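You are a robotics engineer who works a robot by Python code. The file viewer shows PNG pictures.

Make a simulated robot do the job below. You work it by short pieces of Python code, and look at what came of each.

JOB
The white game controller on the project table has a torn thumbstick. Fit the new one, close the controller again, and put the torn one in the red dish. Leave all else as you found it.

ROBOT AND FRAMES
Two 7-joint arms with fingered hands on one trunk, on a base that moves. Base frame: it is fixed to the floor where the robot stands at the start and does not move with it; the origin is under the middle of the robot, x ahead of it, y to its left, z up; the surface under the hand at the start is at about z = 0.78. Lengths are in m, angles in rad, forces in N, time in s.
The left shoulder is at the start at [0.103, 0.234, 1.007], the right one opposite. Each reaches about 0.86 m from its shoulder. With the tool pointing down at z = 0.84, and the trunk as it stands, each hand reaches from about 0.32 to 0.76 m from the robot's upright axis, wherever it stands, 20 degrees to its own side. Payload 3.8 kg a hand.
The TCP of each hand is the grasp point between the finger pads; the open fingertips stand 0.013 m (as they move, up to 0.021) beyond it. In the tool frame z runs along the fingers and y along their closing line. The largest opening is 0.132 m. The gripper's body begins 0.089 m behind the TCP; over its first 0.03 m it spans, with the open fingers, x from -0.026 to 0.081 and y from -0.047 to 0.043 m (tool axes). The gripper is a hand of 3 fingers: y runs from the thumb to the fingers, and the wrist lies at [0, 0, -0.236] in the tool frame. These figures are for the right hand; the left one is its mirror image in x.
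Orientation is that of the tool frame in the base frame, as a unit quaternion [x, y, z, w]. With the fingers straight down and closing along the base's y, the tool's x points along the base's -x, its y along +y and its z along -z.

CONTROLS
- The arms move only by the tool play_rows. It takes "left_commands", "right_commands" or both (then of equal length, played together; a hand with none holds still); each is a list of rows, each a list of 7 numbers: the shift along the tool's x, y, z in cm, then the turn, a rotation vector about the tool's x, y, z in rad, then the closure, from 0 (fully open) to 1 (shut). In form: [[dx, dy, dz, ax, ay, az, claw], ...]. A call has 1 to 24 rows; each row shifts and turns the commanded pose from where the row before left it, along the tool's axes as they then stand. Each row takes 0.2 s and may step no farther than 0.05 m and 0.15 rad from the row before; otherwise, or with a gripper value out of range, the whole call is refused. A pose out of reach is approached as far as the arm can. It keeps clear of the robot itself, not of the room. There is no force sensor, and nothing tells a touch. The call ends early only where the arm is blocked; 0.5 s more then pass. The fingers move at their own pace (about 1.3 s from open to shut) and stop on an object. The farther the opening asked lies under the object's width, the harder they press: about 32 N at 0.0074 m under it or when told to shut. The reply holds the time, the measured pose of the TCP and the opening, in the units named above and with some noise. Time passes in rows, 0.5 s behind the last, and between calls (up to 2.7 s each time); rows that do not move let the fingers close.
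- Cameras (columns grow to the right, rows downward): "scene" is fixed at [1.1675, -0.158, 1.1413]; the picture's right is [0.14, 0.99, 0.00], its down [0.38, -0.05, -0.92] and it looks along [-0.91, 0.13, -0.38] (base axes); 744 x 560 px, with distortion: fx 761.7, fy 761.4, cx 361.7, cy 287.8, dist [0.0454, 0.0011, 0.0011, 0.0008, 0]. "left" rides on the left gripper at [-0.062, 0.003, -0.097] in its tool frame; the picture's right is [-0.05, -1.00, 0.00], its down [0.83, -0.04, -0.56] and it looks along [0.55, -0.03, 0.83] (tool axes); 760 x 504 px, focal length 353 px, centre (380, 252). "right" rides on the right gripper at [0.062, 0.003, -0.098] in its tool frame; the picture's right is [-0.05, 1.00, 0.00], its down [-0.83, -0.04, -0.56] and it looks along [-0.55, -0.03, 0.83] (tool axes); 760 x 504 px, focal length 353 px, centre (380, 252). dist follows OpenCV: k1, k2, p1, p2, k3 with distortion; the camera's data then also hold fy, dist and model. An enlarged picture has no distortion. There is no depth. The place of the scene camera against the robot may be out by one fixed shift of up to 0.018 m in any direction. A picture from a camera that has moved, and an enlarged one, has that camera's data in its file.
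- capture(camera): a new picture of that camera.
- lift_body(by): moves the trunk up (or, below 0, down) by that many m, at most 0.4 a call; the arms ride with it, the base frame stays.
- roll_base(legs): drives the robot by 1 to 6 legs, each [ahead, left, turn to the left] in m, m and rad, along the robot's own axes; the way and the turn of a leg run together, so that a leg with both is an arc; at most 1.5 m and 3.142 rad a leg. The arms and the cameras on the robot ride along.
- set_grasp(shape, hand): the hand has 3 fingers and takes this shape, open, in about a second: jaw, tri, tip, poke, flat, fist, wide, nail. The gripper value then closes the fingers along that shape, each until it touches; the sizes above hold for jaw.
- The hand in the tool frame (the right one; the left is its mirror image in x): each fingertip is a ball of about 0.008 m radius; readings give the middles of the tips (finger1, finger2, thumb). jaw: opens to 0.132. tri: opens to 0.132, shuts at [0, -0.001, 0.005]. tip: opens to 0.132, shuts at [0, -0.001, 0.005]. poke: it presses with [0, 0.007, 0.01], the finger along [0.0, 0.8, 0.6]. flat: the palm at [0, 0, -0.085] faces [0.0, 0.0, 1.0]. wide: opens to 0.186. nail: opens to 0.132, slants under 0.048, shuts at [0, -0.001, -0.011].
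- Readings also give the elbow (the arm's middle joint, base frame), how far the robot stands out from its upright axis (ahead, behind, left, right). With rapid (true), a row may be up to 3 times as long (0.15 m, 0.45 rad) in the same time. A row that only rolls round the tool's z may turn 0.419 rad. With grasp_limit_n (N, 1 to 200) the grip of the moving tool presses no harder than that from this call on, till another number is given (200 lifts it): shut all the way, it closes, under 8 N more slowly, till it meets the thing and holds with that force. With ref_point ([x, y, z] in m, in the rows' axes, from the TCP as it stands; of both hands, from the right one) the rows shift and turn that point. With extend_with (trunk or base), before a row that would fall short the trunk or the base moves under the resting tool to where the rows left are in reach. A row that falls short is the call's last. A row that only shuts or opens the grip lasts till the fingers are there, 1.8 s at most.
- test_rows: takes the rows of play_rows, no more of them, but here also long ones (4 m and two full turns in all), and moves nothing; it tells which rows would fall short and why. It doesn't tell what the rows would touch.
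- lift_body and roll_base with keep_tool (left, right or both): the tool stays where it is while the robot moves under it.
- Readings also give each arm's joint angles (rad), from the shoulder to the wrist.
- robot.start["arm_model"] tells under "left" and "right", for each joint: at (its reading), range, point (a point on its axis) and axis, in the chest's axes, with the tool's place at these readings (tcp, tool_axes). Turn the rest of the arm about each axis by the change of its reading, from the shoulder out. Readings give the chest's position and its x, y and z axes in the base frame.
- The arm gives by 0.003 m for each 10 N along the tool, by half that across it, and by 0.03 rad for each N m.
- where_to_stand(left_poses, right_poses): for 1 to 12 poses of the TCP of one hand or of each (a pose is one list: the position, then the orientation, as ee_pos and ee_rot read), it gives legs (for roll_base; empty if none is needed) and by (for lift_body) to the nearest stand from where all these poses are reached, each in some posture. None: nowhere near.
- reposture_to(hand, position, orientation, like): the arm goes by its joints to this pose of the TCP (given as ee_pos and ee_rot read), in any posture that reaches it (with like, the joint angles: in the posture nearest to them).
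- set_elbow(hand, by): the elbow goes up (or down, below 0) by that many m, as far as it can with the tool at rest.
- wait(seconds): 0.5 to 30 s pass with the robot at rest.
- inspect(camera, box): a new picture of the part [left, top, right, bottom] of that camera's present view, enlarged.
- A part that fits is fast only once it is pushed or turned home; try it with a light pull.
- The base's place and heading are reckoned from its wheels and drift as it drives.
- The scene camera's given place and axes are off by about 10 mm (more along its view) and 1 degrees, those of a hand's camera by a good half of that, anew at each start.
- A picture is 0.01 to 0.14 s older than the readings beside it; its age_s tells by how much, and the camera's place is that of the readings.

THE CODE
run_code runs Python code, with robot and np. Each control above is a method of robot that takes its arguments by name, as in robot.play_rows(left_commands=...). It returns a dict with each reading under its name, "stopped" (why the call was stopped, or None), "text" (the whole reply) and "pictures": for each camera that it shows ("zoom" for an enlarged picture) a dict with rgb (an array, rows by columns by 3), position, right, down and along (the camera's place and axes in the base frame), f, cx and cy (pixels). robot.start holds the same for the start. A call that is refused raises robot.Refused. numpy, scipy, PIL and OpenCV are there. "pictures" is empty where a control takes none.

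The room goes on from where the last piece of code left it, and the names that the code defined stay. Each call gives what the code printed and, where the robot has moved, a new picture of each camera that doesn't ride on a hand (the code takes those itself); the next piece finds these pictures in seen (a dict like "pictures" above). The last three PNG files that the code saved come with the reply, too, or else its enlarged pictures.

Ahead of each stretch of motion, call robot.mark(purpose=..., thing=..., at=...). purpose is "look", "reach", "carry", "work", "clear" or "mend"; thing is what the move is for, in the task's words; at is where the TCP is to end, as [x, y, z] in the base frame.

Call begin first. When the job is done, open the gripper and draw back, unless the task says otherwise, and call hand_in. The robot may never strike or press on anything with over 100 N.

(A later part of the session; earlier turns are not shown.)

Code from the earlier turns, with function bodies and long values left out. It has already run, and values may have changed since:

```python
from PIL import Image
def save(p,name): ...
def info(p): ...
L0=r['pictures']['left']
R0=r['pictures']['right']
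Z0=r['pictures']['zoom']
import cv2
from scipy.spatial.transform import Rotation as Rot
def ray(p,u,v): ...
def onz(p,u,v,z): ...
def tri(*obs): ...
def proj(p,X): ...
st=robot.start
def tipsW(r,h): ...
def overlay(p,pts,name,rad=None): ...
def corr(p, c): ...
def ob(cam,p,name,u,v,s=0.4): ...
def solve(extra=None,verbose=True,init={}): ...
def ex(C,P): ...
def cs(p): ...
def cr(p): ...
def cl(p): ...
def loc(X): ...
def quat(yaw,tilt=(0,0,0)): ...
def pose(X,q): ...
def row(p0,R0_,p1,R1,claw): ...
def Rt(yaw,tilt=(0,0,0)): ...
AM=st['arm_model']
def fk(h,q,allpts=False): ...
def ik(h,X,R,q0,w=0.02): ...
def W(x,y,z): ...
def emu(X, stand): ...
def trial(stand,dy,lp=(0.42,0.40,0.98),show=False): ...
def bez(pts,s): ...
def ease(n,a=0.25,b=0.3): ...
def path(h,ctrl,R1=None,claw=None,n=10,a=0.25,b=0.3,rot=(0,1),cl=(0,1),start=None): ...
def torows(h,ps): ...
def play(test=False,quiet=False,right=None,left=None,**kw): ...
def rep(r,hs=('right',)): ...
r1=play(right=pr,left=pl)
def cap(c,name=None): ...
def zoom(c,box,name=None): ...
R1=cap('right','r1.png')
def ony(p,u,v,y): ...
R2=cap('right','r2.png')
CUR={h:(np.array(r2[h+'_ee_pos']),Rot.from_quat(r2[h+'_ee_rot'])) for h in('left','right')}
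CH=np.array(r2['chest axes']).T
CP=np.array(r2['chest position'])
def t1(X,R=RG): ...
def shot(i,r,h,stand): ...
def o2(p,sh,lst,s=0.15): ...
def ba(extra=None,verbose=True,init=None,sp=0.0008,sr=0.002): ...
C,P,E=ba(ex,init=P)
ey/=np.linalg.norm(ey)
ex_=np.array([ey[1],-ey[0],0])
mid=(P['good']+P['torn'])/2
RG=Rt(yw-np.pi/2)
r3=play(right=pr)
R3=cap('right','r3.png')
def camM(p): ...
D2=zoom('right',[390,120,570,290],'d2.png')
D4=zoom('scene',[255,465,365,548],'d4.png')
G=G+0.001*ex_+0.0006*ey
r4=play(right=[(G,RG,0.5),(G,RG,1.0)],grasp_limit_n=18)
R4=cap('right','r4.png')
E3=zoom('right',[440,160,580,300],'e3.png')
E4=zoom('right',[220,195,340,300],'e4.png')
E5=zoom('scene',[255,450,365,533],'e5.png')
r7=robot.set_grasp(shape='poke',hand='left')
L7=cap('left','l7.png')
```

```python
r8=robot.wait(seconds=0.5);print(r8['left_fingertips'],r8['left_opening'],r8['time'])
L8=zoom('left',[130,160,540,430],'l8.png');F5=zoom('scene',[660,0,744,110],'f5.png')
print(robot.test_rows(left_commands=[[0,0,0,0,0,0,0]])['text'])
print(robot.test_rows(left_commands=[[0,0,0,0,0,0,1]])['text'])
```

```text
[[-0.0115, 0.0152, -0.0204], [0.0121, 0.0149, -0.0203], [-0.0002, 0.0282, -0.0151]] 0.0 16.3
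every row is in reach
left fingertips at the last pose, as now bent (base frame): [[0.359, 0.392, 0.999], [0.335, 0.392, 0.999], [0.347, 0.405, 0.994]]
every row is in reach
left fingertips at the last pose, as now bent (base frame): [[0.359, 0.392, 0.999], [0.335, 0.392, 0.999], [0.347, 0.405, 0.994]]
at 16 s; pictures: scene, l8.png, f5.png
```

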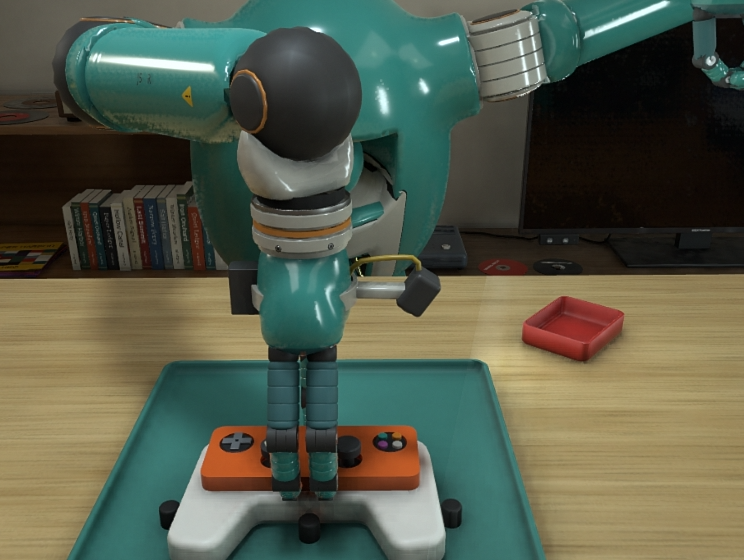

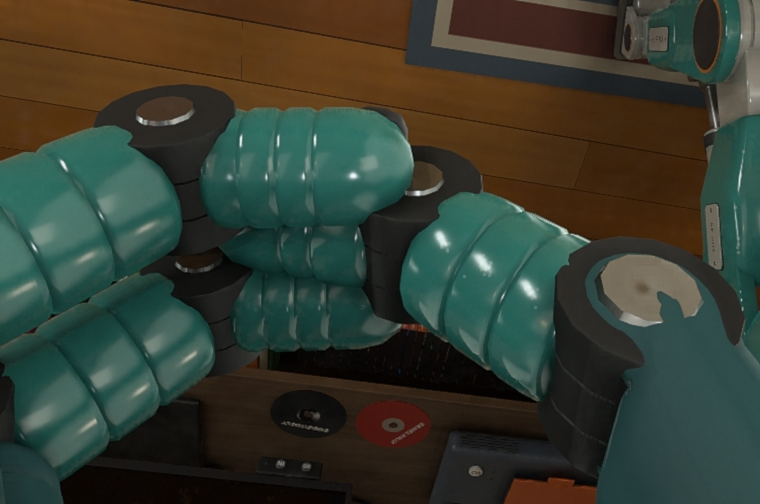

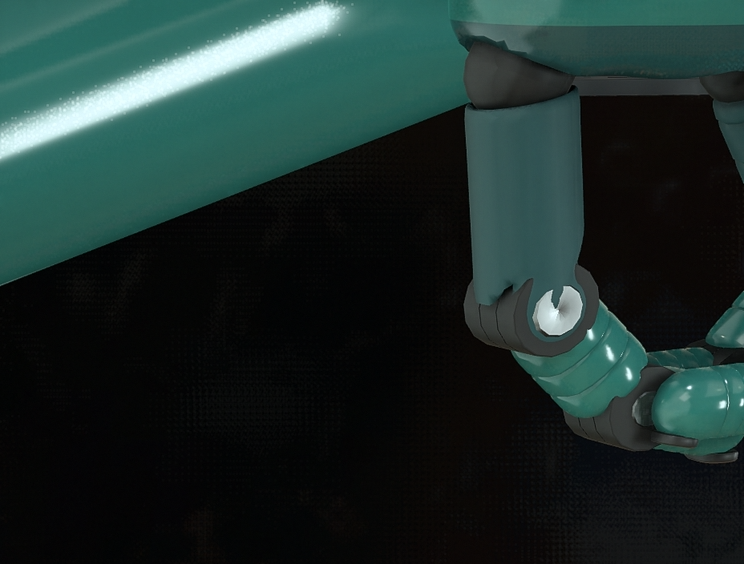

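```python
# top view of the controller rebuilt from the hand and scene pictures at the body's top height
def topview(p,z,name,xr=(-0.08,0.10),yr=(-0.11,0.13),s=4000):
    xs=np.arange(xr[0],xr[1],1/s);ys=np.arange(yr[0],yr[1],1/s)
    Yg,Xg=np.meshgrid(ys,xs);Pw=mid[None,None,:]+Xg[...,None]*ex_+Yg[...,None]*ey;Pw[...,2]=z
    d=Pw-np.array(p['position']);zz=d@np.array(p['along'])
    u=p['cx']+p['f']*(d@np.array(p['right']))/zz;v=p['cy']+p['f']*(d@np.array(p['down']))/zz
    im=cv2.remap(np.asarray(p['rgb']).astype(np.uint8),u.astype(np.float32),v.astype(np.float32),cv2.INTER_CUBIC)
    for x in np.arange(np.ceil(xr[0]*50)/50,xr[1],0.02):
        k=int((x-xr[0])*s);im[k,::4]=(255,255,0);cv2.putText(im,'%d'%round(x*1000),(2,k-2),0,0.4,(255,255,0))
    for y in np.arange(np.ceil(yr[0]*50)/50,yr[1],0.02):
        k=int((y-yr[0])*s);im[::4,k]=(255,255,0);cv2.putText(im,'%d'%round(y*1000),(k+2,12),0,0.4,(255,255,0))
    Image.fromarray(im).save(name)
topview(cs(Z0),0.8112,'t1.png');topview(cr(R1),0.8112,'t2.png')
def intool(p,r,h,u,v,x,c):
    q=corr(p,c);o,d=ray(q,u,v);Rr=Rot.from_quat(r[h+'_ee_rot']);o=Rr.inv().apply(o-r[h+'_ee_pos']);d=Rr.inv().apply(d);return o+d*(x-o[0])/d[0]
for n,p,r,pts in[('open',R0,st,[(131,261),(104,343),(665,195),(727,275)]),('81',R1,r1,[(199,256),(86,349),(616,195),(730,273)]),('74',R3,r3,[(207,256),(91,348),(600,194),(721,271)]),('53',R4,r4,[(239,253),(115,338),(572,193),(693,268)])]:
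    print(n,[intool(p,r,'right',u,v,x,C['right'])[1:] for (u,v),x in zip(pts,(0.010,0.011,0.022,0.023))])
print('poke',[intool(L7,r7,'left',u,v,x,C['left'])[1:] for (u,v),x in zip([(357,256),(477,315),(222,218),(20,291)],(-0.010,-0.011,-0.022,-0.023))])
print('L open',[intool(L0,st,'left',u,v,x,C['left'])[1:] for (u,v),x in zip([(656,260),(697,345),(82,205),(20,291)],(-0.010,-0.011,-0.022,-0.023))])
F6=zoom('scene',[200,170,460,366],'f6.png')
```

```text
open [array([-0.0726, -0.0179]), array([-0.0597, -0.0491]), array([ 0.0679, -0.0202]), array([ 0.0561, -0.0525])]
81 [array([-0.0546, -0.0169]), array([-0.0632, -0.0496]), array([ 0.0538, -0.0183]), array([ 0.0539, -0.0511])]
74 [array([-0.051 , -0.0171]), array([-0.0611, -0.0495]), array([ 0.0524, -0.0175]), array([ 0.0549, -0.0509])]
53 [array([-0.0414, -0.0175]), array([-0.0564, -0.0476]), array([ 0.0454, -0.0166]), array([ 0.0502, -0.0496])]
poke [array([ 0.0047, -0.0219]), array([-0.0216, -0.0435]), array([ 0.0355, -0.0262]), array([ 0.0568, -0.0545])]
L open [array([-0.076 , -0.0169]), array([-0.0627, -0.0482]), array([ 0.0688, -0.0215]), array([ 0.0566, -0.0526])]
at 16 s; pictures: t1.png, t2.png, f6.png
```

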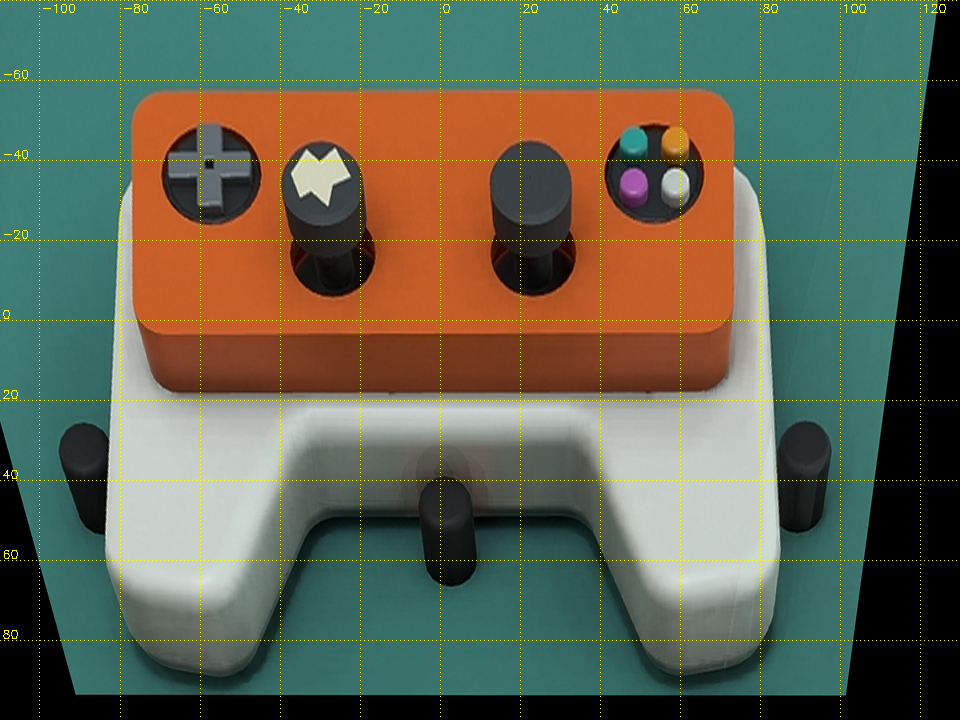

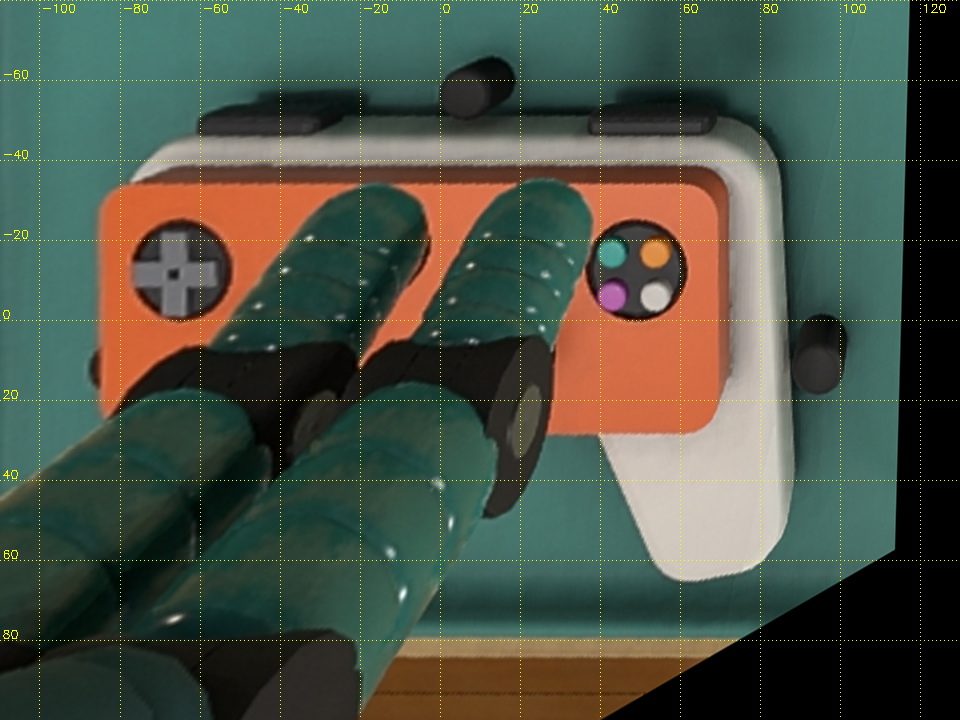

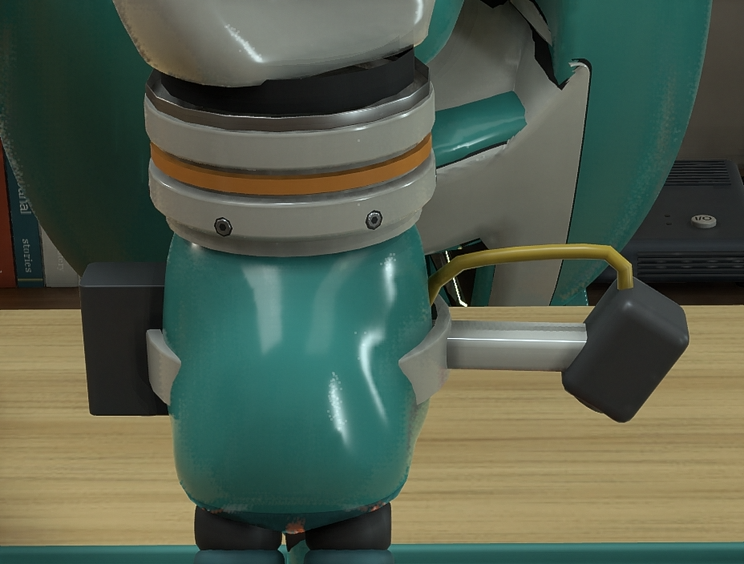

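```python
def seg(a,b,ra,rb,n=5): return [np.r_[np.array(a)*(1-t)+np.array(b)*t,ra*(1-t)+rb*t] for t in np.linspace(0,1,n)]
def chain(x,tip,dj,mj,base):
    f=lambda p:[x,p[0],p[1]]
    return seg(f(tip),f(dj),.008,.0095,4)+seg(f(dj),f(mj),.0105,.0115,4)+seg(f(mj),f(base),.0125,.012,5)
def jawshape(o):
    os_=[0,0.053,0.081,0.132];I=lambda v:np.interp(o,os_,v)
    return (I([.0085,.035,.0485,.0745]),.005),(I([.023,.0435,.054,.071]),I([-.012,-.017,-.0175,-.019])),(I([.036,.053,.058,.058]),I([-.043,-.0485,-.05,-.051]))
def handsph(h,shape,o=0):
    m=1 if h=='right' else -1;S=[]
    if shape=='jaw':
        t,d,j=jawshape(o);ng=lambda p:(-p[0],p[1])
        S+=chain(0,ng(t),ng(d),ng(j),(-.028,-.093))
        for x in(.012,-.012): S+=chain(x,t,d,j,(.028,-.093))
    else:
        S+=chain(0,(.028,-.015),(.0047,-.022),(-.0216,-.0435),(-.028,-.093)) if shape=='pokenow' else chain(0,(.0006,.005),(-.018,-.009),(-.034,-.04),(-.028,-.093))
        for x in(.012,-.012): S+=chain(x,(.015,-.02),(.0355,-.026),(.057,-.054),(.028,-.093))
    for y in(-.022,0,.02): S+=seg([0,y,-.11],[0,y*.5,-.145],.027,.027,3)
    S+=seg([0,0,-.16],[0,0,-.2],.032,.034,3)+[np.array([0,0,-.236,.044])]
    S+=[np.array([m*.073,.003,-.107,.02])]+seg([m*.03,0,-.105],[m*.06,0,-.105],.008,.008,3)+[np.array([-m*.034,0,-.11,.018])]
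    return np.array(S)
TL=np.array([ex_,ey,[0,0,1]]).T # local -> world axes
M0=np.array([mid[0],mid[1],0])
RGl=TL.T@RG.as_matrix()
def boxd(Pn,lo,hi,rc=0):
    c=(np.array(lo)+hi)/2;e=(np.array(hi)-lo)/2;q=np.abs(Pn-c)-e
    qxy=q[:,:2]+rc;dxy=np.linalg.norm(np.maximum(qxy,0),axis=1)+np.minimum(qxy.max(1),0)-rc
    w=np.c_[dxy,q[:,2]];return np.linalg.norm(np.maximum(w,0),axis=1)+np.minimum(w.max(1),0)
def Lrot(phi,lean,roll):
    a=np.array([-np.sin(phi),np.cos(phi),0]);z=-a*np.sin(lean)+np.array([0,0,-1])*np.cos(lean)
    y=a*np.cos(lean)+np.array([0,0,-1])*np.sin(lean) # roll 0: fingers trail, below
    return np.array([np.cross(y,z),y,z]).T@Rot.from_euler('z',roll).as_matrix()
SHL=TL.T@(CP+CH@np.array(AM['left']['point'][1])-M0);print('left shoulder',SHL)
def evalpose(shape,o,phi,lean,roll,bx,by,RS):
    S=handsph('left',shape,o);Rm=Lrot(phi,lean,roll);Pn=S[:,:3]@Rm.T;rad=S[:,3]
    k=np.argmin(Pn[:39,2]-rad[:39]);t=np.array([bx,by,0.8112+rad[k]])-Pn[k];Pn=Pn+t
    dpl=(boxd(Pn,[-.0393,-.072,.811],[.019,.072,.85],.007)-rad).min()
    dr=(np.linalg.norm(Pn[:,None]-RS[None,:,:3],axis=2)-rad[:,None]-RS[None,:,3]).min()
    dt=(Pn[39:,2]-rad[39:]-0.8112).min()
    wr=np.linalg.norm(t+Rm@[0,0,-.236]-SHL)
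    return k,dpl,dr,dt,wr,t,Rm
def rightsph(y0):
    S=handsph('right','jaw',0.053);out=[]
    for dz in(0,.012): out.append(np.c_[S[:,:3]@RGl.T+[-.0101,y0,.824+dz],S[:,3]])
    return np.vstack(out)
import itertools
for y0 in(0,-0.02):
  RS=rightsph(y0)
  for shape,o in[('jaw',0),('jaw',0.05),('jaw',0.132),('pokenow',0),('poke',0)]:
    best=[]
    for phi,lean,roll in itertools.product(range(20,81,10),range(20,56,5),range(0,360,20)):
        a=np.radians([phi,lean,roll]);
        if evalpose(shape,o,*a,.035,.058,RS[:1])[4]>0.605: continue
        for bx,by in[(.033,.052),(.035,.06),(.042,.06),(.042,.066)]:
            k,dpl,dr,dt,wr,t,Rm=evalpose(shape,o,*a,bx,by,RS)
            if wr<0.6 and dt>0: best.append((min(dpl*3,dr),phi,lean,roll,bx,by,int(k),round(dpl,4),round(dr,4),round(dt,3),round(wr,3)))
    best.sort(reverse=True);print(y0,shape,o);[print('   ',[float(round(v,4)) for v in b]) for b in best[:4]]
```

```text
left shoulder [-0.6394  0.2175  1.0063]
0 jaw 0
    [0.0041, 40.0, 55.0, 0.0, 0.042, 0.066, 17.0, 0.0057, 0.0041, 0.042, 0.582]
    [0.0027, 30.0, 55.0, 180.0, 0.042, 0.066, 4.0, 0.0088, 0.0027, 0.041, 0.597]
    [0.0005, 40.0, 50.0, 0.0, 0.042, 0.066, 17.0, 0.0056, 0.0005, 0.049, 0.591]
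    [-0.0008, 40.0, 40.0, 0.0, 0.042, 0.066, 13.0, 0.0064, -0.0008, 0.062, 0.596]
0 jaw 0.05
    [0.0048, 40.0, 55.0, 0.0, 0.042, 0.066, 13.0, 0.0065, 0.0048, 0.058, 0.577]
    [0.0039, 30.0, 55.0, 0.0, 0.035, 0.06, 13.0, 0.0013, 0.0046, 0.058, 0.596]
    [-0.0008, 40.0, 55.0, 0.0, 0.042, 0.06, 13.0, 0.0023, -0.0008, 0.058, 0.577]
    [-0.0038, 50.0, 55.0, 0.0, 0.042, 0.066, 13.0, 0.0026, -0.0038, 0.058, 0.554]
0 jaw 0.132
    [0.0192, 50.0, 50.0, 100.0, 0.042, 0.066, 0.0, 0.0064, 0.0398, 0.048, 0.594]
    [0.0192, 50.0, 50.0, 280.0, 0.042, 0.066, 26.0, 0.0064, 0.0263, 0.023, 0.598]
    [0.0186, 50.0, 55.0, 280.0, 0.042, 0.066, 26.0, 0.0062, 0.0267, 0.013, 0.588]
    [0.0186, 50.0, 55.0, 100.0, 0.042, 0.066, 0.0, 0.0062, 0.0398, 0.039, 0.585]
0 pokenow 0
    [0.0031, 40.0, 55.0, 160.0, 0.042, 0.066, 8.0, 0.0035, 0.0031, 0.023, 0.597]
    [-0.0009, 50.0, 55.0, 160.0, 0.042, 0.066, 8.0, -0.0003, 0.0025, 0.023, 0.579]
    [-0.0016, 40.0, 55.0, 180.0, 0.042, 0.066, 8.0, 0.0046, -0.0016, 0.023, 0.592]
    [-0.0016, 40.0, 55.0, 160.0, 0.042, 0.06, 8.0, -0.0005, 0.0034, 0.023, 0.597]
0 poke 0
    [0.0034, 30.0, 55.0, 180.0, 0.042, 0.066, 4.0, 0.0088, 0.0034, 0.038, 0.595]
    [0.0014, 30.0, 55.0, 180.0, 0.042, 0.06, 4.0, 0.0056, 0.0014, 0.038, 0.595]
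    [-0.0014, 40.0, 55.0, 180.0, 0.042, 0.066, 4.0, 0.0059, -0.0014, 0.038, 0.57]
    [-0.0028, 40.0, 55.0, 160.0, 0.042, 0.066, 4.0, 0.0022, -0.0028, 0.038, 0.574]
-0.02 jaw 0
    [0.0171, 40.0, 55.0, 0.0, 0.042, 0.066, 17.0, 0.0057, 0.0216, 0.042, 0.582]
    [0.0168, 40.0, 40.0, 0.0, 0.042, 0.066, 13.0, 0.0064, 0.0168, 0.062, 0.596]
    [0.0158, 40.0, 50.0, 0.0, 0.042, 0.066, 17.0, 0.0056, 0.0158, 0.049, 0.591]
    [0.0151, 30.0, 55.0, 180.0, 0.042, 0.066, 4.0, 0.0088, 0.0151, 0.041, 0.597]
-0.02 jaw 0.05
    [0.0196, 40.0, 55.0, 0.0, 0.042, 0.066, 13.0, 0.0065, 0.0233, 0.058, 0.577]
    [0.0144, 40.0, 50.0, 0.0, 0.042, 0.066, 13.0, 0.0064, 0.0144, 0.065, 0.586]
    [0.0077, 50.0, 55.0, 0.0, 0.042, 0.066, 13.0, 0.0026, 0.015, 0.058, 0.554]
    [0.0069, 40.0, 50.0, 0.0, 0.042, 0.06, 13.0, 0.0023, 0.0087, 0.065, 0.586]
-0.02 jaw 0.132
    [0.0192, 50.0, 50.0, 100.0, 0.042, 0.066, 0.0, 0.0064, 0.0591, 0.048, 0.594]
    [0.0192, 50.0, 50.0, 280.0, 0.042, 0.066, 26.0, 0.0064, 0.0447, 0.023, 0.598]
    [0.0186, 50.0, 55.0, 280.0, 0.042, 0.066, 26.0, 0.0062, 0.0457, 0.013, 0.588]
    [0.0186, 50.0, 55.0, 100.0, 0.042, 0.066, 0.0, 0.0062, 0.0591, 0.039, 0.585]
-0.02 pokenow 0
    [0.0115, 40.0, 55.0, 180.0, 0.042, 0.066, 8.0, 0.0046, 0.0115, 0.023, 0.592]
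    [0.0089, 40.0, 50.0, 180.0, 0.042, 0.066, 8.0, 0.0045, 0.0089, 0.028, 0.599]
    [0.0033, 50.0, 35.0, 180.0, 0.042, 0.066, 4.0, 0.0019, 0.0033, 0.04, 0.589]
    [0.0025, 50.0, 50.0, 180.0, 0.042, 0.066, 8.0, 0.0008, 0.003, 0.028, 0.584]
-0.02 poke 0
    [0.0115, 30.0, 55.0, 180.0, 0.042, 0.066, 4.0, 0.0088, 0.0115, 0.038, 0.595]
    [0.0088, 40.0, 55.0, 180.0, 0.042, 0.066, 4.0, 0.0059, 0.0088, 0.038, 0.57]
    [0.0087, 30.0, 55.0, 180.0, 0.042, 0.06, 4.0, 0.0056, 0.0087, 0.038, 0.595]
    [0.0077, 40.0, 50.0, 180.0, 0.042, 0.066, 4.0, 0.0058, 0.0077, 0.045, 0.578]
at 16 s; pictures: none, as the robot has not moved
```

```python
RS=rightsph(0)
def ratio(bx,by):
    A=np.array([-.01,0]);d=np.array([bx,by])-A;L=np.linalg.norm(d);d/=L
    s=min((0.058-bx)/d[0],(0.081-by)/d[1]);return (L+s)/s
res=[]
for o in(0.08,0.1,0.132):
  for phi,lean,roll in itertools.product(range(20,71,5),range(25,61,5),list(range(60,131,10))+list(range(240,301,10))):
    a=np.radians([phi,lean,roll])
    if evalpose('jaw',o,*a,.035,.058,RS[:1])[4]>0.607: continue
    for bx,by in[(.033,.052),(.036,.055),(.039,.058),(.042,.062)]:
        k,dpl,dr,dt,wr,t,Rm=evalpose('jaw',o,*a,bx,by,RS)
        if wr<0.602 and dt>0.015 and dpl>0.003 and dr>0.012 and k in(0,13,26): res.append((round(ratio(bx,by),2),-round(min(dr,dpl*4),4),o,phi,lean,roll,bx,by,int(k),round(dpl,4),round(dr,4),round(dt,3),round(wr,3)))
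res.sort()
import collections
cnt=collections.Counter()
for b in res:
    key=(b[0],b[2],b[8]);cnt[key]+=1
    if cnt[key]<=2: print([float(v) for v in b])
```

```text
[4.26, -0.0216, 0.132, 45.0, 55.0, 100.0, 0.042, 0.062, 0.0, 0.0054, 0.036, 0.039, 0.601]
[4.26, -0.0209, 0.132, 45.0, 60.0, 100.0, 0.042, 0.062, 0.0, 0.0052, 0.036, 0.03, 0.594]
[4.26, -0.0163, 0.132, 50.0, 50.0, 280.0, 0.042, 0.062, 26.0, 0.0041, 0.0227, 0.023, 0.598]
[4.26, -0.0162, 0.132, 50.0, 50.0, 290.0, 0.042, 0.062, 26.0, 0.004, 0.0191, 0.035, 0.6]
at 16 s; pictures: none, as the robot has not moved
```

```python
k,dpl,dr,dt,wr,t,Rm=evalpose('jaw',0.132,*np.radians([46,55,100]),.041,.0615,RS);print(k,dpl,dr,dt,wr)
LP=M0+TL@t;LR=Rot.from_matrix(TL@Rm);print(LP,LR.as_quat(),[loc(LP+LR.apply(x)) for x in st['left_fingertips']])
CUR['left']=(np.array([0.3465,0.3782,0.9794]),CUR['left'][1])
print(ik('left',LP,LR,np.array(r7['left_joint angles'])))
pl=path('left',[[0.62,0.33,0.97],LP+[-0.05,0.05,0.07],LP+[0,0,0.022]],LR,0.0,n=22,a=0.2,b=0.35,rot=(0,0.85))
play(test=True,left=pl)
CURs=CUR['left']
rows=torows('left',pl+[(LP-[0,0,0.015],LR,0.0)])
print(robot.test_rows(left_commands=rows)['text'])
for dx in(0.005,0.01,0.02):
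    rows=torows('left',pl+[(LP+[dx,-0.3*dx,-0.015],LR,0.0)]);print(dx,robot.test_rows(left_commands=rows)['text'].split('\n')[0][:200])
```

```text
0 0.003946968104074551 0.035241075451606985 0.03913043986993381 0.5966407167125415
[ 0.8565 -0.0315  0.8327] [ 0.465   0.7554 -0.1701  0.4293] [array([0.1564, 0.1509, 0.8499]), array([0.1497, 0.1625, 0.831 ]), array([0.0407, 0.0621, 0.8192])]
(array([ 1.9172,  0.6622, -1.0659,  0.7709, -1.2779,  0.7547, -2.3879]), np.float64(1.2090891101050618e-06), np.float64(5.264243663239119e-06))
left_commands 22 max step 4.13 0.102
every row is in reach
left fingertips at the last pose, as now bent (base frame): [[0.862, -0.019, 0.878], [0.857, -0.006, 0.859], [0.873, -0.009, 0.867]]
every row is in reach
left fingertips at the last pose, as now bent (base frame): [[0.862, -0.019, 0.841], [0.857, -0.006, 0.822], [0.873, -0.009, 0.83]]
0.005 every row is in reach
0.01 every row is in reach
0.02 every row is in reach
at 16 s; pictures: scene
```

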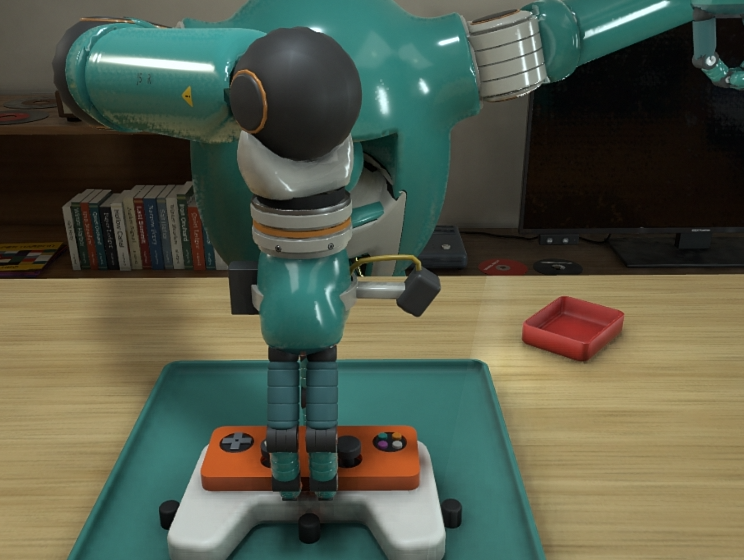

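```python
for phi,lean,roll,bx,by in[(46,55,100,.041,.0615),(40,55,100,.039,.059),(38,58,100,.038,.058),(36,60,100,.037,.057),(40,55,105,.039,.059),(40,55,95,.039,.059)]:
    print(phi,lean,roll,bx,by,np.round(evalpose('jaw',0.132,*np.radians([phi,lean,roll]),bx,by,RS)[:5],4),ratio(bx,by))
k,dpl,dr,dt,wr,t,Rm=evalpose('jaw',0.132,*np.radians([40,56,100]),.0395,.0595,RS);print(k,dpl,dr,dt,wr)
LP=M0+TL@t;LR=Rot.from_matrix(TL@Rm)
pl=path('left',[[0.62,0.36,0.97],LP+[-0.01,0.09,0.06],LP+[0,0,0.02]],LR,0.0,n=22,a=0.2,b=0.35,rot=(0,0.8))
SL=handsph('left','jaw',0.132)
for X,R,c in pl[8:]:
    Pn=(R.apply(SL[:,:3])+X-M0)@TL;rad=SL[:,3]
    print(np.round(X,3),'plate %.3f right %.3f low %.3f'%((boxd(Pn,[-.0393,-.072,.811],[.019,.072,.837],.007)-rad).min(),(np.linalg.norm(Pn[:,None]-RS[None,:,:3],axis=2)-rad[:,None]-RS[None,:,3]).min(),(Pn[:,2]-rad).min()))
for dx in(0,0.005,0.01):
    rows=torows('left',pl+[(LP+[dx,-0.3*dx,-0.015],LR,0.0)]);print(dx,robot.test_rows(left_commands=rows)['text'].split('\n')[0][:200])
play(test=True,left=pl)
```

```text
46 55 100 0.041 0.0615 [0.     0.0039 0.0352 0.0391 0.5966] 4.153846153846153
40 55 100 0.039 0.059 [0.     0.0029 0.0324 0.0391 0.6146] 3.6818181818181808
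38 58 100 0.038 0.058 [0.     0.0022 0.0312 0.0335 0.6169] 3.521739130434783
36 60 100 0.037 0.057 [0.     0.0015 0.03   0.0297 0.6211] 3.375
40 55 105 0.039 0.059 [0.     0.0029 0.0324 0.0449 0.6154] 3.6818181818181808
40 55 95 0.039 0.059 [0.     0.003  0.0324 0.0335 0.6135] 3.6818181818181808
0 0.0036070337716681226 0.03295289565727053 0.037273218858478674 0.6138583542526079
[0.619 0.267 0.947] plate 0.306 right 0.283 low 0.924
[0.652 0.241 0.94 ] plate 0.272 right 0.249 low 0.917
[0.684 0.213 0.932] plate 0.238 right 0.215 low 0.911
[0.714 0.184 0.924] plate 0.204 right 0.181 low 0.905
[0.742 0.153 0.915] plate 0.170 right 0.148 low 0.898
[0.769 0.122 0.906] plate 0.137 right 0.117 low 0.889
[0.794 0.089 0.897] plate 0.106 right 0.091 low 0.876
[0.814 0.06  0.888] plate 0.079 right 0.069 low 0.866
[0.829 0.034 0.879] plate 0.054 right 0.057 low 0.858
[0.841 0.011 0.872] plate 0.033 right 0.048 low 0.850
[ 0.85  -0.008  0.865] plate 0.018 right 0.045 low 0.844
[ 0.855 -0.023  0.86 ] plate 0.011 right 0.041 low 0.838
[ 0.858 -0.033  0.855] plate 0.010 right 0.035 low 0.834
[ 0.859 -0.04   0.853] plate 0.010 right 0.029 low 0.831
0 every row is in reach
0.005 every row is in reach
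0.01 left hand would fall short: row 23 (row 23: the arm is stretched; short by 0.006 m and 0.0 rad; the last pose is in reach with the trunk moved by -0.05 m; with extend_with the robot looks for a place 
left_commands 22 max step 4.27 0.114
every row is in reach
left fingertips at the last pose, as now bent (base frame): [[0.865, -0.028, 0.875], [0.862, -0.014, 0.856], [0.877, -0.019, 0.865]]
at 16 s; pictures: scene
```

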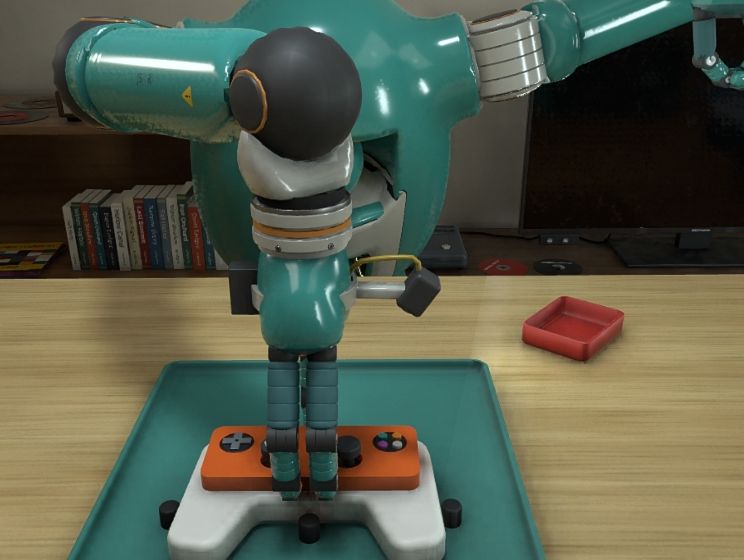

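```python
k,dpl,dr,dt,wr,t,Rm=evalpose('jaw',0.132,*np.radians([43,55,100]),.0408,.0608,RS);print(k,dpl,dr,dt,wr)
LP=M0+TL@t;LR=Rot.from_matrix(TL@Rm)
robot.mark(purpose='reach',thing='handle of the white game controller, to hold it down',at=[float(v) for v in LP])
r=robot.set_grasp(shape='jaw',hand='left');print(r['left_fingertips'],r['left_ee_pos'])
pl=path('left',[[0.62,0.36,0.97],LP+[-0.01,0.09,0.06],LP+[0,0,0.014]],LR,0.0,n=22,a=0.2,b=0.35,rot=(0,0.8))
r9=play(left=pl);rep(r9)
print([loc(x) for x in tipsW(r9,'left')])
L9=cap('left','l9.png');R9=cap('right','r9.png');G1=zoom('scene',[330,400,530,550]);overlay(cs(G1),tipsW(r9,'left'),'g1.png',0.008)
```

```text
0 0.0044111646870017545 0.03452021385904042 0.03913043986993381 0.6063749838378472
[[-0.0123, 0.0687, 0.0069], [0.013, 0.0688, 0.0068], [-0.0001, -0.0676, 0.0077]] [0.3465, 0.3782, 0.9793]
t 22.1 stopped None base [0.046, -0.0445, 0.0] chest [0.0995, -0.043, 1.005]
left pos [0.857, -0.0376, 0.8466] err mm [-1.2 -2.2 -0.1] rot err [-0.0005 -0.0011 -0.0035] open 0.1319 tips [[-0.0117, 0.074, 0.006], [0.0122, 0.0731, 0.0055], [0.0005, -0.0748, 0.0039]] q [1.944, 0.613, -1.045, 0.651, -1.197, 0.826, -2.527]
t 22.1 stopped None base [0.046, -0.0445, 0.0] chest [0.0995, -0.043, 1.005]
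right pos [0.736, -0.1265, 0.8247] err mm [-0.5 -1.7  0.2] rot err [-0.0018 -0.0041 -0.0002] open 0.053 tips [[0.0119, 0.0352, 0.005], [-0.0124, 0.0354, 0.0053], [-0.0003, -0.0347, 0.004]] q [2.199, 0.532, -1.386, 0.632, 1.667, -1.62, 0.742]
[array([0.1607, 0.1403, 0.8632]), array([0.1536, 0.1528, 0.8441]), array([0.0388, 0.0594, 0.8333])]
at 22 s; pictures: scene, l9.png, r9.png, g1.png
```

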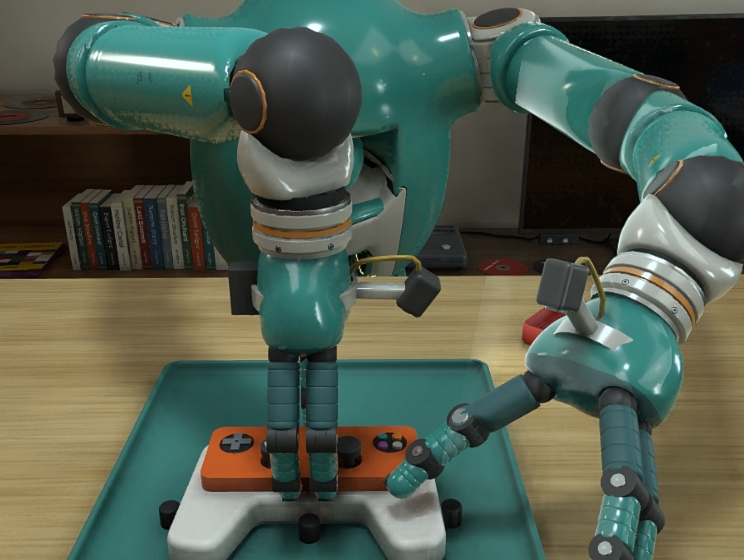

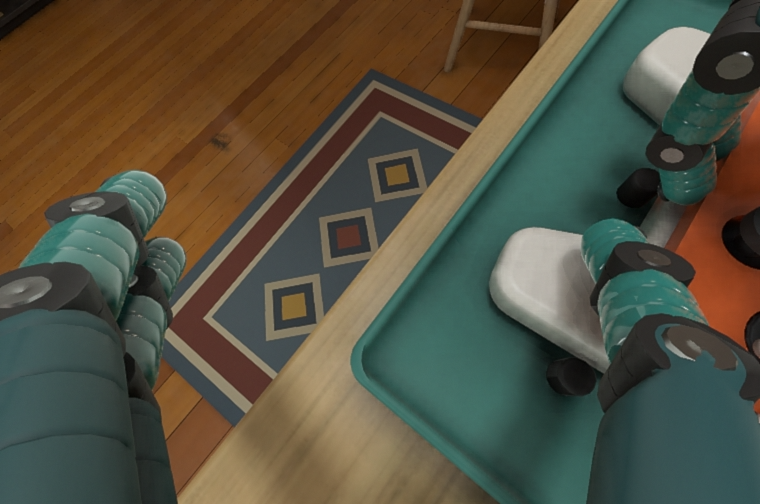

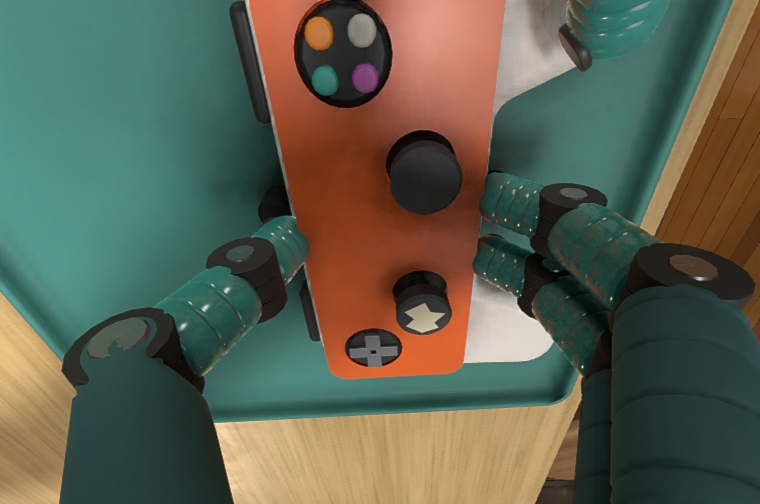

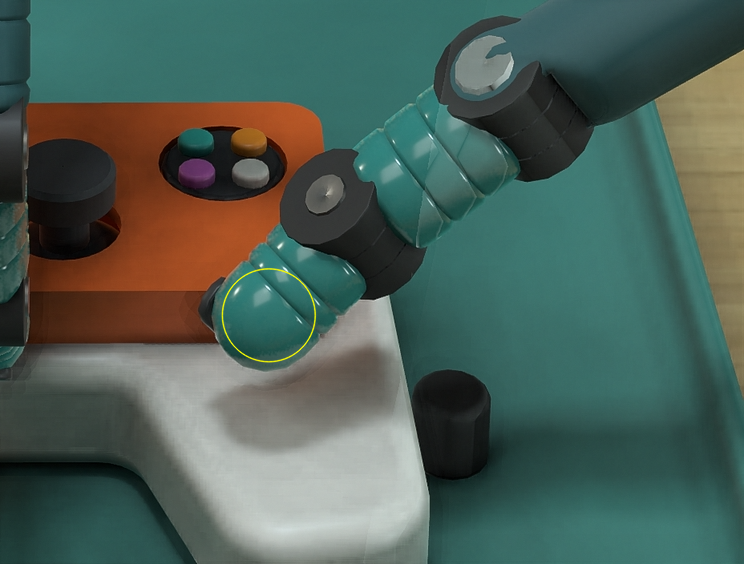

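```python
LP=LP+0.0035*ex_+0.0025*ey
robot.mark(purpose='work',thing='handle of the white game controller, to hold it down',at=[float(v) for v in LP])
pl=path('left',[LP+[0,0,0.008],LP+[0,0,-0.008]],n=8,a=0.15,b=0.6)
r10=play(left=pl);rep(r10)
print([loc(x) for x in tipsW(r10,'left')])
L10=cap('left','l10.png');G2=zoom('scene',[330,410,530,560]);overlay(cs(G2),tipsW(r10,'left'),'g2.png',0.008);G3=zoom('scene',[150,410,470,560],'g3.png')
```

```text
t 23.8 stopped None base [0.046, -0.0445, 0.0] chest [0.099, -0.0429, 1.0051]
left pos [0.8612, -0.0358, 0.8329] err mm [-0.9 -2.3  8.2] rot err [-0.0228  0.0109  0.0012] open 0.1319 tips [[-0.0117, 0.074, 0.006], [0.0122, 0.0731, 0.0055], [0.0005, -0.0748, 0.0039]] q [1.93, 0.571, -1.014, 0.564, -1.166, 0.838, -2.599]
t 23.8 stopped None base [0.046, -0.0445, 0.0] chest [0.099, -0.0429, 1.0051]
right pos [0.7357, -0.1265, 0.8247] err mm [-0.8 -1.7  0.2] rot err [-0.0018 -0.0041 -0.0002] open 0.053 tips [[0.0119, 0.0352, 0.005], [-0.0124, 0.0354, 0.0053], [-0.0003, -0.0347, 0.004]] q [2.197, 0.531, -1.386, 0.63, 1.667, -1.618, 0.74]
[array([0.1645, 0.1434, 0.8481]), array([0.1572, 0.1554, 0.8288]), array([0.0428, 0.0612, 0.8212])]
at 24 s; pictures: scene, l10.png, g2.png, g3.png
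```

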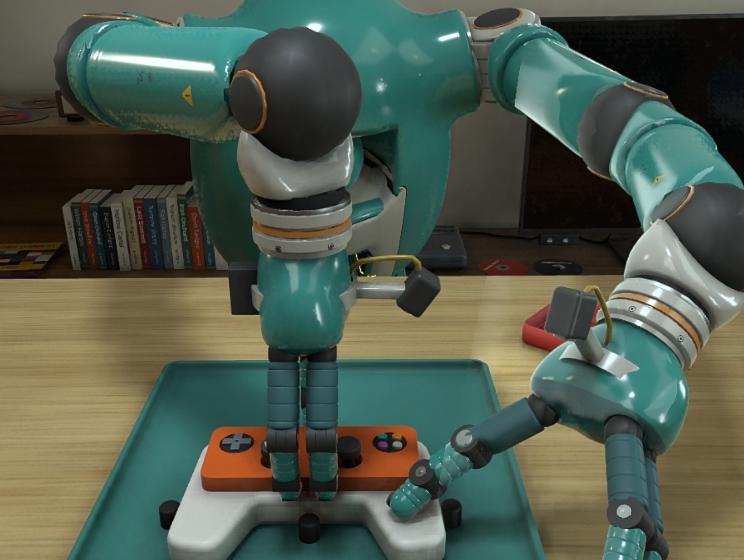

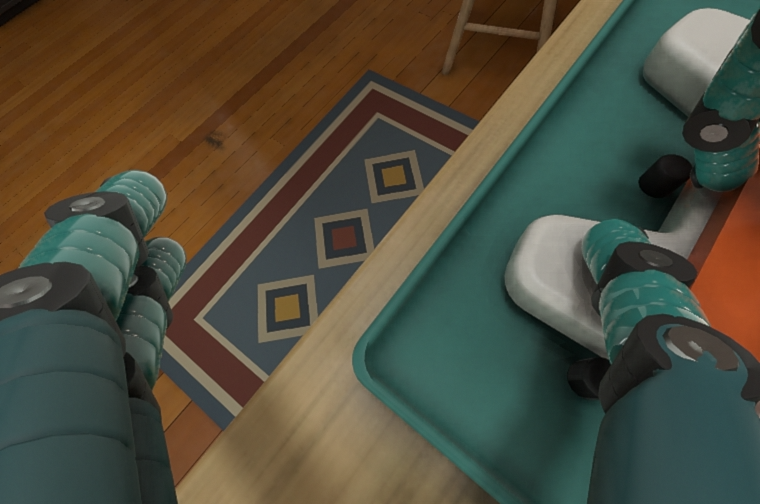

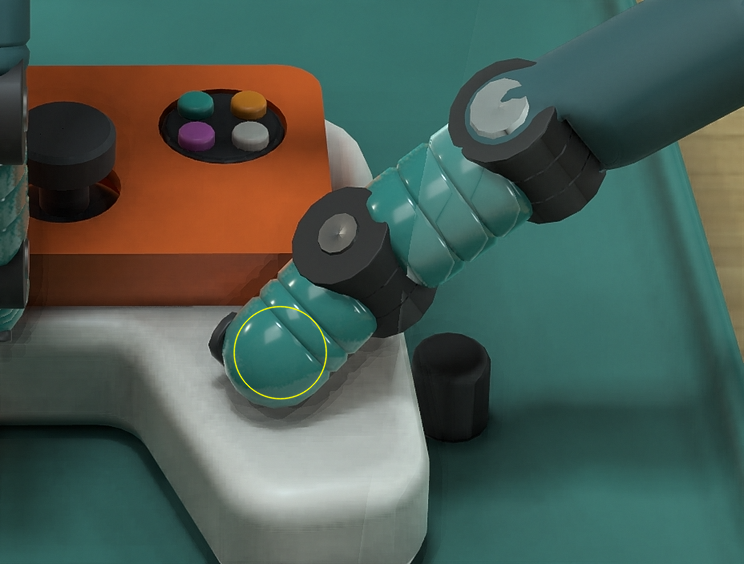

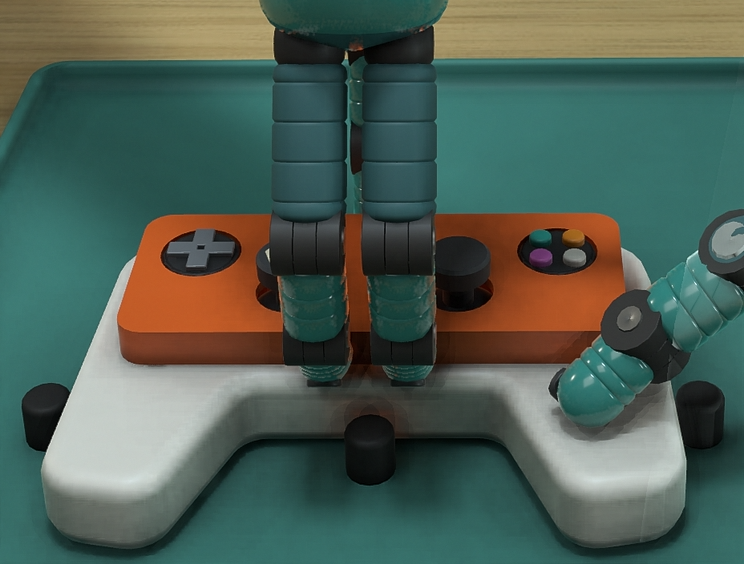

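```python
robot.mark(purpose='work',thing='face plate of the white game controller',at=[float(v) for v in G+[0,0,0.03]])
r11=play(right=path('right',[G+[0,0,0.009]],n=6,a=0.3,b=0.2),grasp_limit_n=24);rep(r11,['left'])
R11=cap('right','r11.png');G4=zoom('scene',[150,410,470,560],'g4.png');L11=cap('left','l11.png')
```

```text
t 25.5 stopped None base [0.0459, -0.0445, 0.0] chest [0.1004, -0.0439, 1.0057]
right pos [0.7342, -0.1248, 0.8343] err mm [-2.3  0.   0.8] rot err [-0.0028  0.0002 -0.0002] open 0.052 tips [[0.0119, 0.0352, 0.005], [-0.0124, 0.0354, 0.0053], [-0.0003, -0.0342, 0.0043]] q [2.213, 0.525, -1.379, 0.609, 1.67, -1.639, 0.731]
t 25.5 stopped None base [0.0459, -0.0445, 0.0] chest [0.1004, -0.0439, 1.0057]
left pos [0.8592, -0.0358, 0.8319] err mm [-2.9 -2.3  7.2] rot err [-0.0244  0.0151  0.0001] open 0.1311 tips [[-0.0117, 0.074, 0.006], [0.0122, 0.0731, 0.0055], [0.0005, -0.0748, 0.0039]] q [1.93, 0.571, -1.012, 0.559, -1.164, 0.841, -2.602]
at 25 s; pictures: scene, r11.png, g4.png, l11.png
```

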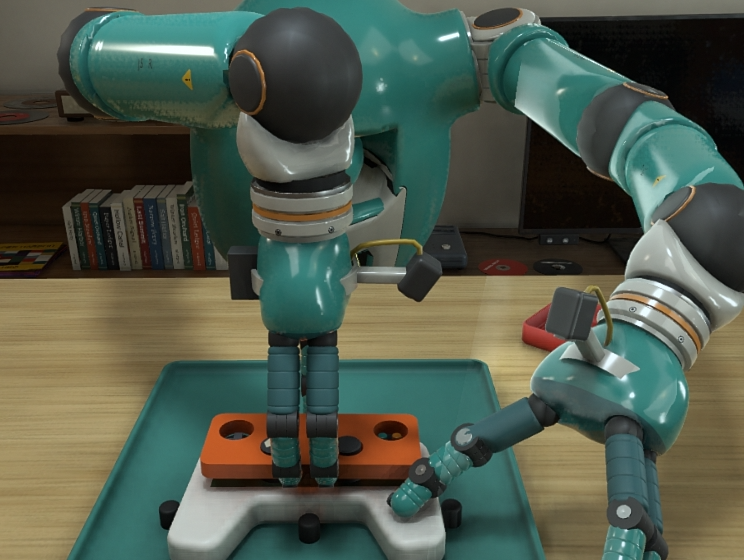

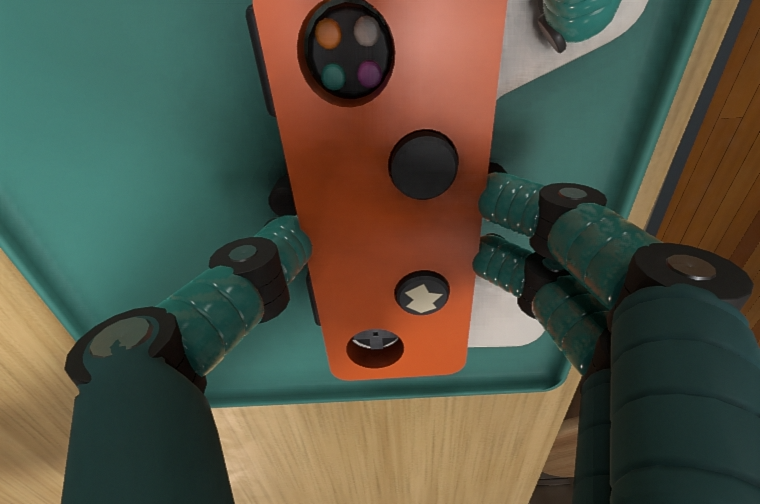

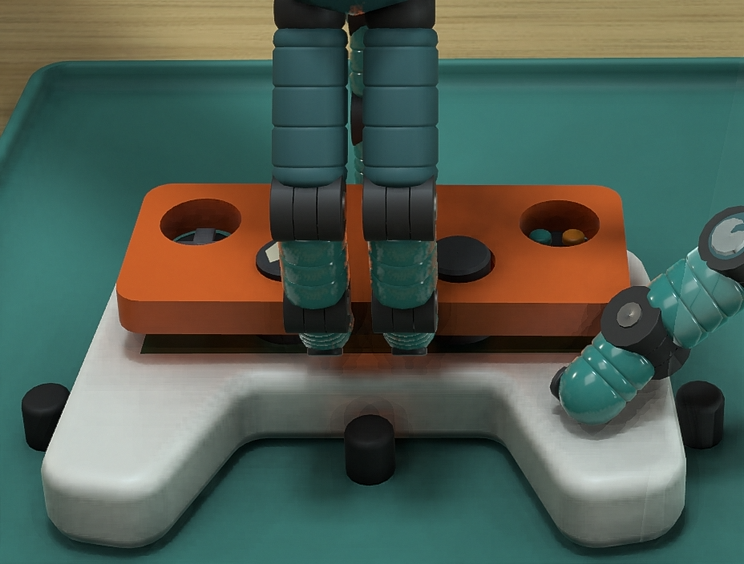

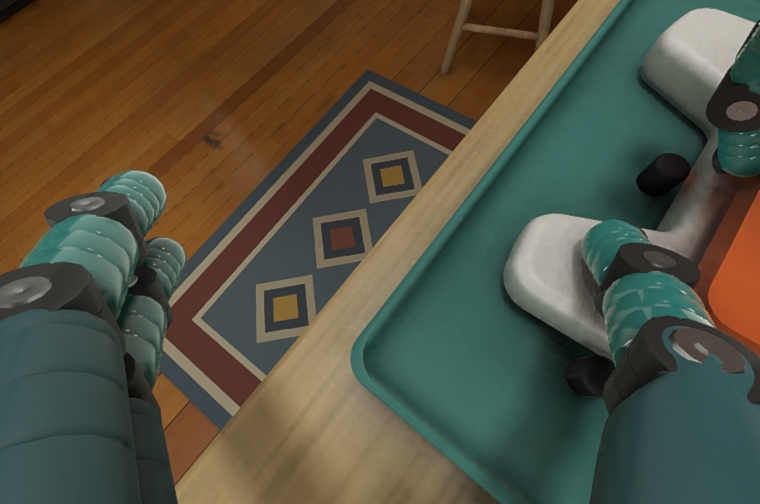

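```python
H1=zoom('right',[290,0,470,210],'h1.png');H2=zoom('right',[320,260,490,390],'h2.png')
def onlx(p,u,v,x):
    o,d=ray(p,u,v);t=((x-(o-mid)@ex_))/(d@ex_);return loc(o+t*d)
pg=loc(tri((cs(D4),367,373),(cr(D2),447,216))[0]);print('peg top',pg,'r',73/D4['f']*0.50)
print('floor',onlx(cs(D4),368,532,pg[0]+0.006))
print('near peg',loc(onz(cr(R2),388,171,pg[2])),'rim inner',loc(onz(cr(R2),168,150,0.796)),loc(onz(cr(R2),160,150,0.796)))
H3=zoom('left',[540,320,660,420],'h3.png')
```

```text
peg top [0.0325 0.0011 0.7994] r 0.007058869033805214
floor [0.0385 0.0002 0.7861]
near peg [-0.0545  0.0008  0.7994] rim inner [-0.1805  0.0161  0.796 ] [-0.185   0.0162  0.796 ]
at 25 s; pictures: h1.png, h2.png, h3.png
```

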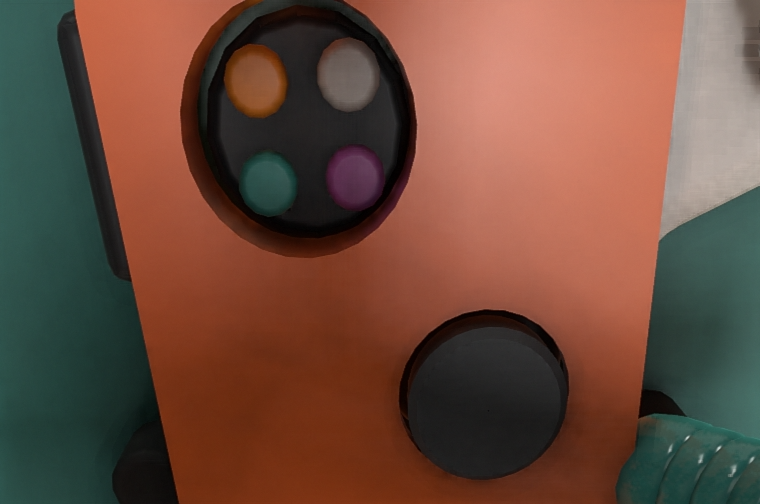

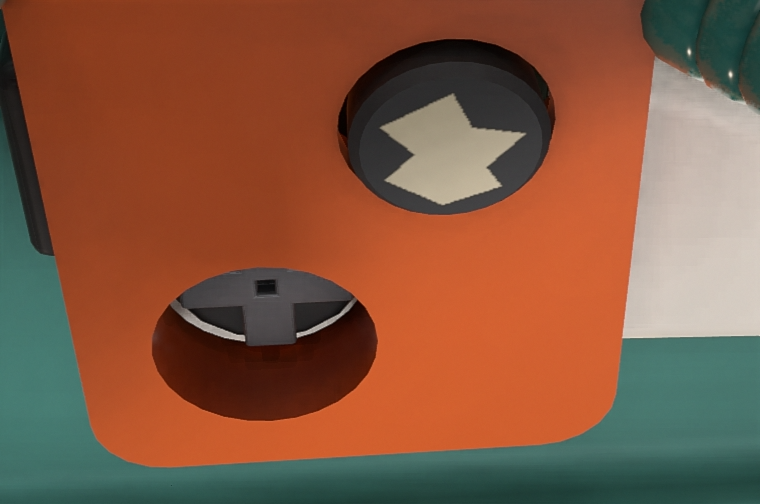

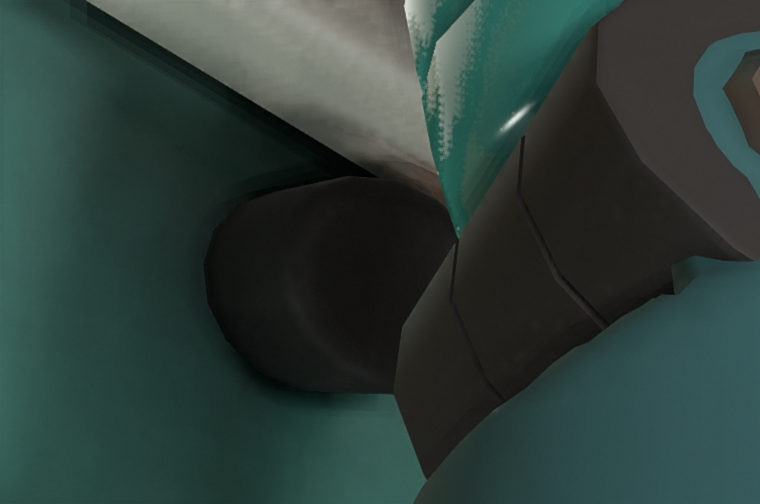

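```python
GP=W(-0.1215,-0.008,0.7968)
p1=path('right',[G+[0,0,0.029]],n=4,a=0.4,b=0)
p2=path('right',[G+[0,0,0.052],[GP[0]+0.01,GP[1],0.885],[GP[0],GP[1],0.87],[GP[0],GP[1],0.83],GP],n=16,a=0.0,b=0.45,start=p1[-1])
for X,R,c in p1+p2: print(np.round(loc(X)*1000,1),end=' ')
play(test=True,right=p1+p2)
robot.mark(purpose='carry',thing='face plate of the white game controller',at=[float(v) for v in GP])
r12=play(right=p1+p2);rep(r12,['left'])
R12=cap('right','r12.png');J1=zoom('scene',[170,340,450,550],'j1.png');J2=zoom('scene',[215,410,339,503],'j2.png')
```

```text
[ -9.1   0.6 835.8] [ -9.1   0.6 841.5] [ -9.1   0.6 847.5] [ -9.1   0.6 853.5] [-17.5   0.  863.5] [-30.2  -0.9 868.4] [-43.5  -1.8 871.4] [-57.1  -2.8 872.8] [-70.8  -3.8 872.8] [-84.3  -4.9 871. ] [-97.2  -5.9 866.7] [-108.3   -6.8  858.9] [-115.8   -7.4  847.6] [-119.4   -7.8  835.7] [-120.8   -7.9  825. ] [-121.3   -8.   816. ] [-121.5   -8.   808.6] [-121.5   -8.   803. ] [-121.5   -8.   799. ] [-121.5   -8.   796.8] right_commands 20 max step 1.37 0.0
every row is in reach
right fingertips at the last pose, as now bent (base frame): [[0.66, -0.109, 0.791], [0.656, -0.133, 0.791], [0.59, -0.11, 0.792]]
t 29.6 stopped None base [0.046, -0.0445, 0.0] chest [0.0995, -0.0436, 1.0108]
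right pos [0.6224, -0.1159, 0.8012] err mm [-1.8 -0.6  4.4] rot err [-0.0005 -0.0056 -0.0002] open 0.052 tips [[0.0119, 0.0352, 0.005], [-0.0124, 0.0354, 0.0053], [-0.0003, -0.0342, 0.0043]] q [2.089, 0.834, -1.347, 1.457, 1.648, -1.553, 1.248]
t 29.6 stopped None base [0.046, -0.0445, 0.0] chest [0.0995, -0.0436, 1.0108]
left pos [0.8588, -0.0359, 0.8323] err mm [-3.3 -2.4  7.6] rot err [-0.022   0.0118 -0.0039] open 0.1321 tips [[-0.0117, 0.074, 0.006], [0.0122, 0.0731, 0.0055], [0.0005, -0.0748, 0.0039]] q [1.925, 0.555, -1.007, 0.534, -1.159, 0.845, -2.625]
at 30 s; pictures: scene, r12.png, j1.png, j2.png
```

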